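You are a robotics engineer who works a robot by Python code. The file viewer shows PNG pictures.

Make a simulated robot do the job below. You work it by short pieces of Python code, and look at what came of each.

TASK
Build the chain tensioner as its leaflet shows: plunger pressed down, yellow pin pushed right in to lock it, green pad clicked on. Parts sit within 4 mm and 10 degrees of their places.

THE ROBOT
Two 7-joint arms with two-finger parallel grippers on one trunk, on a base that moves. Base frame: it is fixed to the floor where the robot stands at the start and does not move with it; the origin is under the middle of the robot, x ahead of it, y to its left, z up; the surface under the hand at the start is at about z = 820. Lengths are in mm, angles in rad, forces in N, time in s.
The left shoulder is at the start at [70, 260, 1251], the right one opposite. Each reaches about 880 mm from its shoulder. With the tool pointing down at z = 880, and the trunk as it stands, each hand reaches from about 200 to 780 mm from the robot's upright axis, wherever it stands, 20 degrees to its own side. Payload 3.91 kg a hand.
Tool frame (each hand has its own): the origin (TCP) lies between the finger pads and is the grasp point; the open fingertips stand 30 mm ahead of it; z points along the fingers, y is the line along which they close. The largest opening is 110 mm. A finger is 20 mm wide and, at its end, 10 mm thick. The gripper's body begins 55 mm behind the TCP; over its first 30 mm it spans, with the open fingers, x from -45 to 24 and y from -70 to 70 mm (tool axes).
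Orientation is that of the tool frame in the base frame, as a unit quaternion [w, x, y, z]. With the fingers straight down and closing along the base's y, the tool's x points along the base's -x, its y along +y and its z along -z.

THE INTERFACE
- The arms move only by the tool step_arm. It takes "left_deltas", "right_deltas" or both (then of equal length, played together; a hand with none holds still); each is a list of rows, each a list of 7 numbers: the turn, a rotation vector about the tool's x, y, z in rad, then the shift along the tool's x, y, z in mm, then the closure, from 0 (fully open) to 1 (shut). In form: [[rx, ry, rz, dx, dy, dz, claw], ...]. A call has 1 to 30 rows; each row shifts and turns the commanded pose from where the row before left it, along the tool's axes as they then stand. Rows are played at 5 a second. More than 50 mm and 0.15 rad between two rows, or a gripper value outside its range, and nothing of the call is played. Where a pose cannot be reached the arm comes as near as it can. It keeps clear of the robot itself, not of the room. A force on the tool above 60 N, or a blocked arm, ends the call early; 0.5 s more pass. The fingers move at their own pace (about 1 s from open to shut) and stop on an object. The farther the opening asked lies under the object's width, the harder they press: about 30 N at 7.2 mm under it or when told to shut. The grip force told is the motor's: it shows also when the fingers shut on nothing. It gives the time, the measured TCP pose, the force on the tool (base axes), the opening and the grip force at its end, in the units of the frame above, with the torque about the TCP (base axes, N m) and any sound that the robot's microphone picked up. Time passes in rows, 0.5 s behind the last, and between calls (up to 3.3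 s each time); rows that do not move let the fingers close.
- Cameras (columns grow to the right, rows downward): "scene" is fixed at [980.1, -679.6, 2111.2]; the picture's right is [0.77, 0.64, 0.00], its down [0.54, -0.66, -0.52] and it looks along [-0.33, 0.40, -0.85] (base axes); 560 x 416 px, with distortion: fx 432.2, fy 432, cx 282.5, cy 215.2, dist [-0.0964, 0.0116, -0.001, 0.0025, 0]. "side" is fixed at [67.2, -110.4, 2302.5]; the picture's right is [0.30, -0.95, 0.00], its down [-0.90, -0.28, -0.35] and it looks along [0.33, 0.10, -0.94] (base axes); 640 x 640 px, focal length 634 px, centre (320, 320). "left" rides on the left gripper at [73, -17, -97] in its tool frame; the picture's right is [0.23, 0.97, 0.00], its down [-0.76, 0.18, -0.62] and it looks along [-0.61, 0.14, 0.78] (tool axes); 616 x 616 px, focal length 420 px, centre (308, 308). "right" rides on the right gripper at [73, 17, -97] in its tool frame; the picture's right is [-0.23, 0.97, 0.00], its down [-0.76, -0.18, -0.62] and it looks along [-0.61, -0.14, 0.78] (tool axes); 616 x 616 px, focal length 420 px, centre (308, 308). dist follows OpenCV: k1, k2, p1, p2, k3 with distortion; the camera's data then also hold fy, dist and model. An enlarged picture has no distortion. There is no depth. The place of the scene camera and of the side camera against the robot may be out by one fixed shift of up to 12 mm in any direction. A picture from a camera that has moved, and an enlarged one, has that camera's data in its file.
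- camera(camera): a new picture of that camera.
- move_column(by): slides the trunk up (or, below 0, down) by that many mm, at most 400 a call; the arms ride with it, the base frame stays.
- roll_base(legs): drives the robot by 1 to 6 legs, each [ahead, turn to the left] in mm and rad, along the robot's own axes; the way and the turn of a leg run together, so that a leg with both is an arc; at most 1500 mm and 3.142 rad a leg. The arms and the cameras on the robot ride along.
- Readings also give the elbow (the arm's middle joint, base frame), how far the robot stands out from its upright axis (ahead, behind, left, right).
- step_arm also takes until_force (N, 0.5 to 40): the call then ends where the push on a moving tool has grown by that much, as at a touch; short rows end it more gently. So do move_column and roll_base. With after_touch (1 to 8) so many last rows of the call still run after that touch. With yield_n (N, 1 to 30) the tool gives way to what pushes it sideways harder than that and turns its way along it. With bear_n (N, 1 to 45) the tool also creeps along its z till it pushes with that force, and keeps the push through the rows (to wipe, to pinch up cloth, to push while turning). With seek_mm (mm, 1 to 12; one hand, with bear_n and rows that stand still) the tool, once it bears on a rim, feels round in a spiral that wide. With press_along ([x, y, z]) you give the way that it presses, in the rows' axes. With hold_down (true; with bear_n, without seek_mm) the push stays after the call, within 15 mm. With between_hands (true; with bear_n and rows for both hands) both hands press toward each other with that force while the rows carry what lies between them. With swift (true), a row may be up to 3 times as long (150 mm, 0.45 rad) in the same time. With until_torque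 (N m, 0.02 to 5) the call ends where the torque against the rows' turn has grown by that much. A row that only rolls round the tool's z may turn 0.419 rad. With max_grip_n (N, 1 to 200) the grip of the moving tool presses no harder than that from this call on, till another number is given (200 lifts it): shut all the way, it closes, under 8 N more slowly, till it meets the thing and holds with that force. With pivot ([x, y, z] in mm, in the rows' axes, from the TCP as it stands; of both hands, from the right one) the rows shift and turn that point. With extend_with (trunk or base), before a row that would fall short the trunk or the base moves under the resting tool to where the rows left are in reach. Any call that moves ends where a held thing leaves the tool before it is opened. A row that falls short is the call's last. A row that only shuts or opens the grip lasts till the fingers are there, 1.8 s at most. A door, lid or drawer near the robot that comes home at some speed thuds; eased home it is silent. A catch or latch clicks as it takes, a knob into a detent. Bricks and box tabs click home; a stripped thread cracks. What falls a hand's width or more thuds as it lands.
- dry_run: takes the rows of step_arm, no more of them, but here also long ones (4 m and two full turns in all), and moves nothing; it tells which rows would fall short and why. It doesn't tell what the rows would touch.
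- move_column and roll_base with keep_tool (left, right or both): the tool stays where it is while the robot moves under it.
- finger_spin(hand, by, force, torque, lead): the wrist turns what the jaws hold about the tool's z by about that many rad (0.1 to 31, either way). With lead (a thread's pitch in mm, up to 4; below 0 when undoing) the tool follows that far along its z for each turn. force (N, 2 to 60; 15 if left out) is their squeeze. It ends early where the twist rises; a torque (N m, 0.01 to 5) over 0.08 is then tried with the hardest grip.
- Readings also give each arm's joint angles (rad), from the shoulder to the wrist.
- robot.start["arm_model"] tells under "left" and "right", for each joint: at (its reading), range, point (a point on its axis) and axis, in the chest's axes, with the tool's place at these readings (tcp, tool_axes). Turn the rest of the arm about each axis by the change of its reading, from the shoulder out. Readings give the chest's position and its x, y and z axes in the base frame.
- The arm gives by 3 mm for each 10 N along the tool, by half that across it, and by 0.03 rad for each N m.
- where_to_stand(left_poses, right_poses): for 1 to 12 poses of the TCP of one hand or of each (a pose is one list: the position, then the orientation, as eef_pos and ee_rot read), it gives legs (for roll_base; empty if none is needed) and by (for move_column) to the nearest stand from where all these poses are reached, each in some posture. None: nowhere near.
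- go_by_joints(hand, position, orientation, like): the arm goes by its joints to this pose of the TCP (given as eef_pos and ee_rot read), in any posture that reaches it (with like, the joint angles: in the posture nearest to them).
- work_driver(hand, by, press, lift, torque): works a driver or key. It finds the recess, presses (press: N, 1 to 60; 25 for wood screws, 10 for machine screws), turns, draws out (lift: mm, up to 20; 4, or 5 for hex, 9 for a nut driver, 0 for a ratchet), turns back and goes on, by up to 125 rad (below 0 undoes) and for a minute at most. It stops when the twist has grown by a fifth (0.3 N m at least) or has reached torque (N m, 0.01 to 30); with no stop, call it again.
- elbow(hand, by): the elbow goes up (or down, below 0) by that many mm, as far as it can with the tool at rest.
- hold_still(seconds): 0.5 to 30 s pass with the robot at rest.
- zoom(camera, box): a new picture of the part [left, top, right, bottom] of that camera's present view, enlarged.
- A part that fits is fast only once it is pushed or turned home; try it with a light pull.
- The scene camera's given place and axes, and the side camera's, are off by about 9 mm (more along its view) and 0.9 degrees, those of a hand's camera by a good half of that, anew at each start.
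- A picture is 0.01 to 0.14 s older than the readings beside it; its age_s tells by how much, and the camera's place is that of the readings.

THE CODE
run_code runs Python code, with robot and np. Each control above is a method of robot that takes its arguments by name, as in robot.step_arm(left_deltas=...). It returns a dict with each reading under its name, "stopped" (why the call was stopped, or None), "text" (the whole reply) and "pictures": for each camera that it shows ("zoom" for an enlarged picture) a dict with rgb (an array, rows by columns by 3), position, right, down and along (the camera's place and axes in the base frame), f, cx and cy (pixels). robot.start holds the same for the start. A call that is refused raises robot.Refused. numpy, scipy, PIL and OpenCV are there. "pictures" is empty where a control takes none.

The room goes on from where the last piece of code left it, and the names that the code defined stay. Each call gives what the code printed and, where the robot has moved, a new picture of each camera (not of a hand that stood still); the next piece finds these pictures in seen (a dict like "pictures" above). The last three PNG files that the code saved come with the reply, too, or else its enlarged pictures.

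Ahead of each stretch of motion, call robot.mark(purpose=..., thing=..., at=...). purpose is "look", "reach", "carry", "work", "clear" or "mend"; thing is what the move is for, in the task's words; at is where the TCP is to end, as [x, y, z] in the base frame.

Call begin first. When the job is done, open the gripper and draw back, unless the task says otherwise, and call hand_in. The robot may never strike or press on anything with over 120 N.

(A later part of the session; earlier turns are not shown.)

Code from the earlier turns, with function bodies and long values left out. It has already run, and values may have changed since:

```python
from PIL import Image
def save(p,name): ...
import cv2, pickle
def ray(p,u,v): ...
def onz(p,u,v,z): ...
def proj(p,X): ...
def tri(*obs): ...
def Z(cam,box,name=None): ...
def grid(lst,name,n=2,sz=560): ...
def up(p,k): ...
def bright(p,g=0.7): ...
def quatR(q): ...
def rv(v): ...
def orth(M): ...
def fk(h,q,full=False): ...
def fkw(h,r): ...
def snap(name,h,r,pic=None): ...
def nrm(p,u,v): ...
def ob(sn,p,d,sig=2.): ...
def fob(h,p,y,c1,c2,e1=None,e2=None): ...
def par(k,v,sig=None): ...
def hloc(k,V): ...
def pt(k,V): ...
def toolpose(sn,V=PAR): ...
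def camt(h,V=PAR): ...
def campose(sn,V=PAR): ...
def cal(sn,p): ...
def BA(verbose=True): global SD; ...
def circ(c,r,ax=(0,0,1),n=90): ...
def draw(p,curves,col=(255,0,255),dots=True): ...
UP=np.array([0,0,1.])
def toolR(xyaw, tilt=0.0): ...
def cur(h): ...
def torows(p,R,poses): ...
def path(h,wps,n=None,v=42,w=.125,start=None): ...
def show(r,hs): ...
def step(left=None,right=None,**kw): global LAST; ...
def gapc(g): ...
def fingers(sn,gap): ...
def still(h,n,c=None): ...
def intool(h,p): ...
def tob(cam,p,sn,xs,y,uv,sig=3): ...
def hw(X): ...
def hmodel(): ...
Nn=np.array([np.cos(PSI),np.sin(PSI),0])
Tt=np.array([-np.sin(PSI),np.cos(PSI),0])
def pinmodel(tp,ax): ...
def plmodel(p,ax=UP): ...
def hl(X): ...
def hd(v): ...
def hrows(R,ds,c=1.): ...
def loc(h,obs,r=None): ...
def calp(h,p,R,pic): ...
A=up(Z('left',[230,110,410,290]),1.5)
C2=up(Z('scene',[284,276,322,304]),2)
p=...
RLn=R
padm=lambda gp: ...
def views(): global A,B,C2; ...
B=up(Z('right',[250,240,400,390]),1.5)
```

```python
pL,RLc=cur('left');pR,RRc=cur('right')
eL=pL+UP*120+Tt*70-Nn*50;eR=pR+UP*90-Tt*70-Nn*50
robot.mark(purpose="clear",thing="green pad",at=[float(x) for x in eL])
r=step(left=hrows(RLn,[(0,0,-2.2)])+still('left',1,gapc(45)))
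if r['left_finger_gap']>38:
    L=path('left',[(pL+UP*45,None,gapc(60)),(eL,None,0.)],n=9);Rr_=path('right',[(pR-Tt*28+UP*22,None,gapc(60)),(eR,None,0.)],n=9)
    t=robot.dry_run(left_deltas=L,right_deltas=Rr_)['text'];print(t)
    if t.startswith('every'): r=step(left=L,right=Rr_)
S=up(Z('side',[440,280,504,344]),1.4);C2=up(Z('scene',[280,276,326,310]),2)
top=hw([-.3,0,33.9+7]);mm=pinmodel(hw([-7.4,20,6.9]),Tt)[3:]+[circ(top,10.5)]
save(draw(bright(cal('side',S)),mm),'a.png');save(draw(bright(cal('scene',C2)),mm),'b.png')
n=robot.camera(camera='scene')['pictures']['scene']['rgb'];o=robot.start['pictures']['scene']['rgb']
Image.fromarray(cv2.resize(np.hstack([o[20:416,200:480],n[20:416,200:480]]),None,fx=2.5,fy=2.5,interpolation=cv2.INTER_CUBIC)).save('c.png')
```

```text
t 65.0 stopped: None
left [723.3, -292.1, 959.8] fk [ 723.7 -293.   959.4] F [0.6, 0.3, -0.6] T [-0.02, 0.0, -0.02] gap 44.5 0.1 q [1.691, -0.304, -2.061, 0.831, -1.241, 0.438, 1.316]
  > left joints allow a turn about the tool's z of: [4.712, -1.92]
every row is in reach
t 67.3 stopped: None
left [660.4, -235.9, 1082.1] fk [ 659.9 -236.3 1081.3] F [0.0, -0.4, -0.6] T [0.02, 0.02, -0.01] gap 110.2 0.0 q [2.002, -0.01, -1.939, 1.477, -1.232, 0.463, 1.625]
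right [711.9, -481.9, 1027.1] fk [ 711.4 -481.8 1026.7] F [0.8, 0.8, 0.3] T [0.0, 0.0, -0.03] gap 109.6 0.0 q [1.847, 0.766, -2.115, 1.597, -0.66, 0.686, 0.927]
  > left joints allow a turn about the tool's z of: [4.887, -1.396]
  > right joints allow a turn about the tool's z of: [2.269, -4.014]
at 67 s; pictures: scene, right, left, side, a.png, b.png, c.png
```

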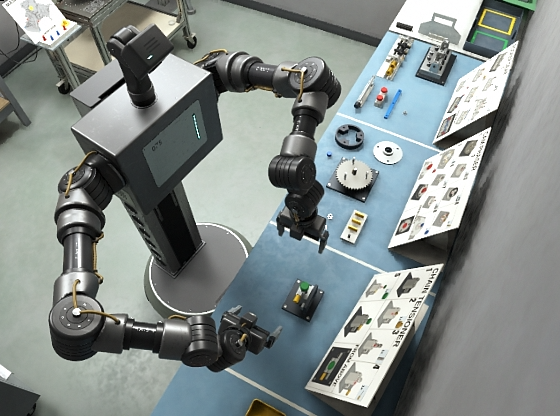

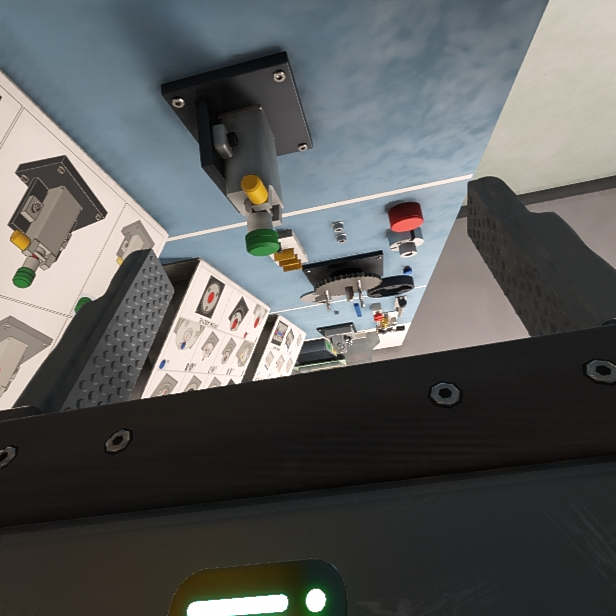

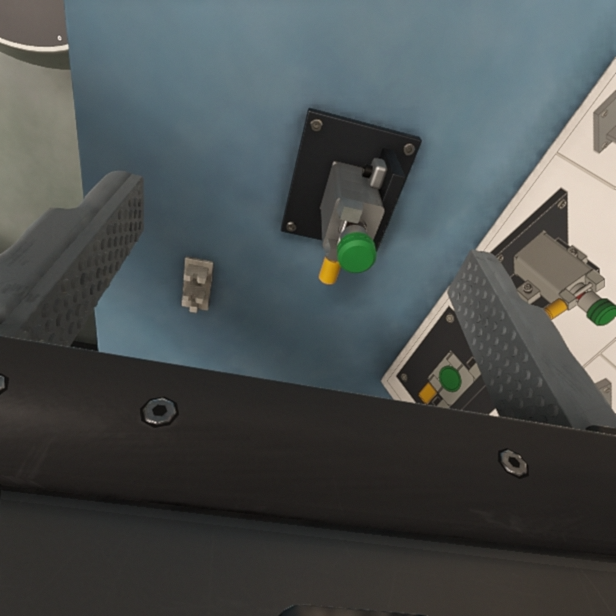

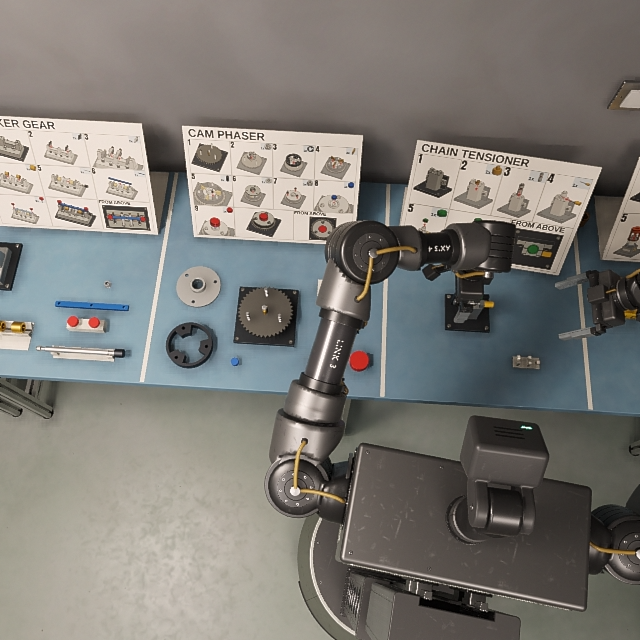

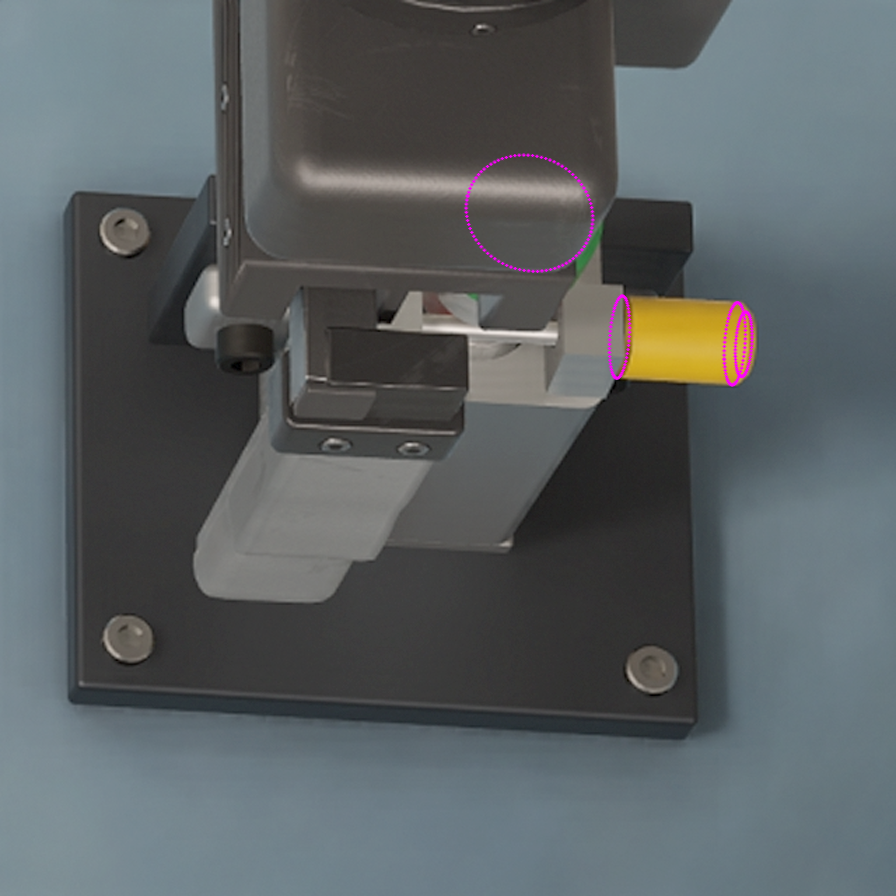

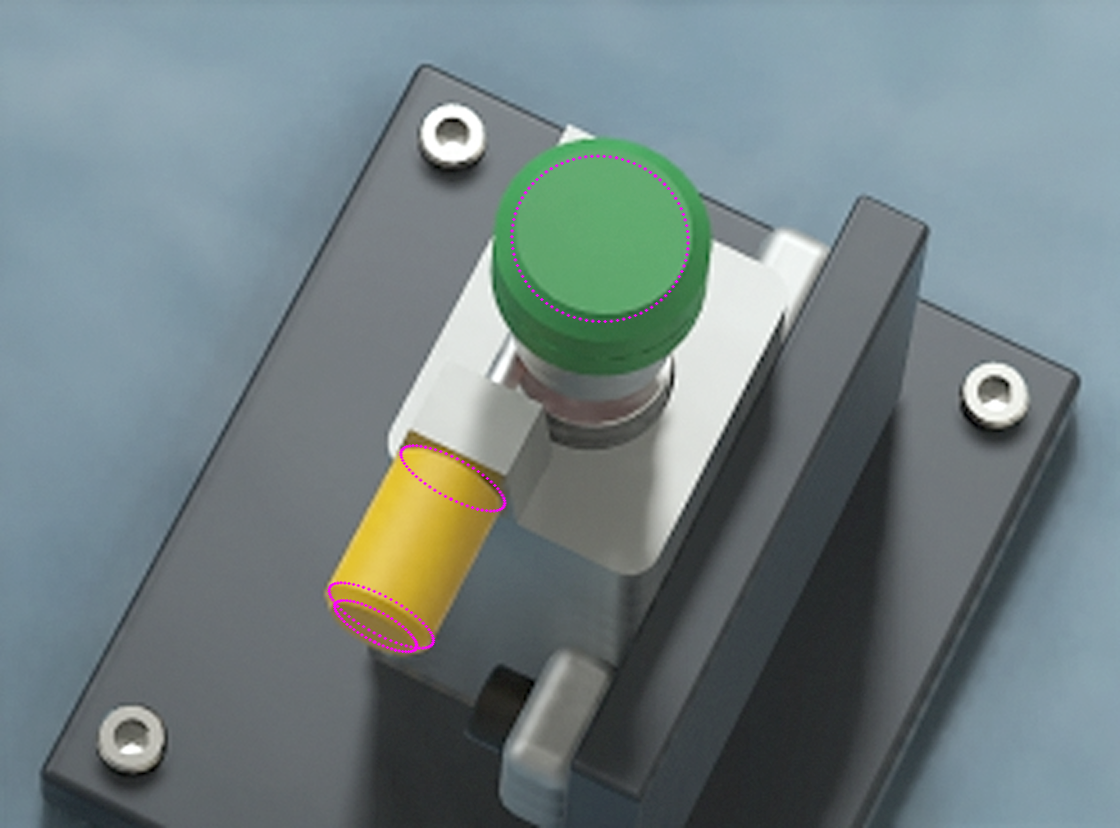

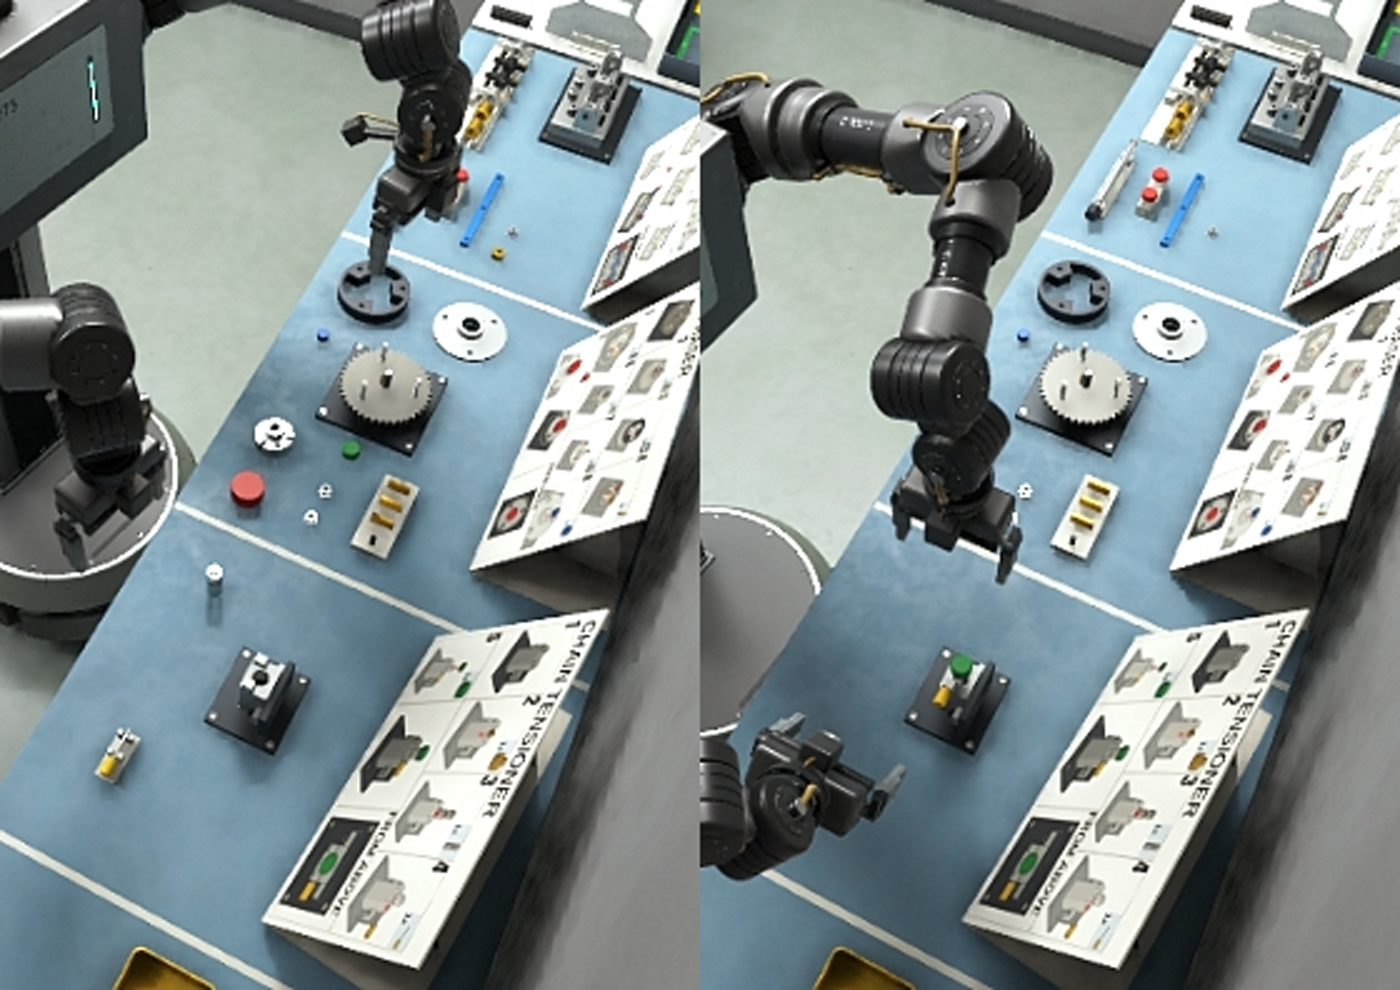

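Request:
hand_in()

```text
Handed in.
```

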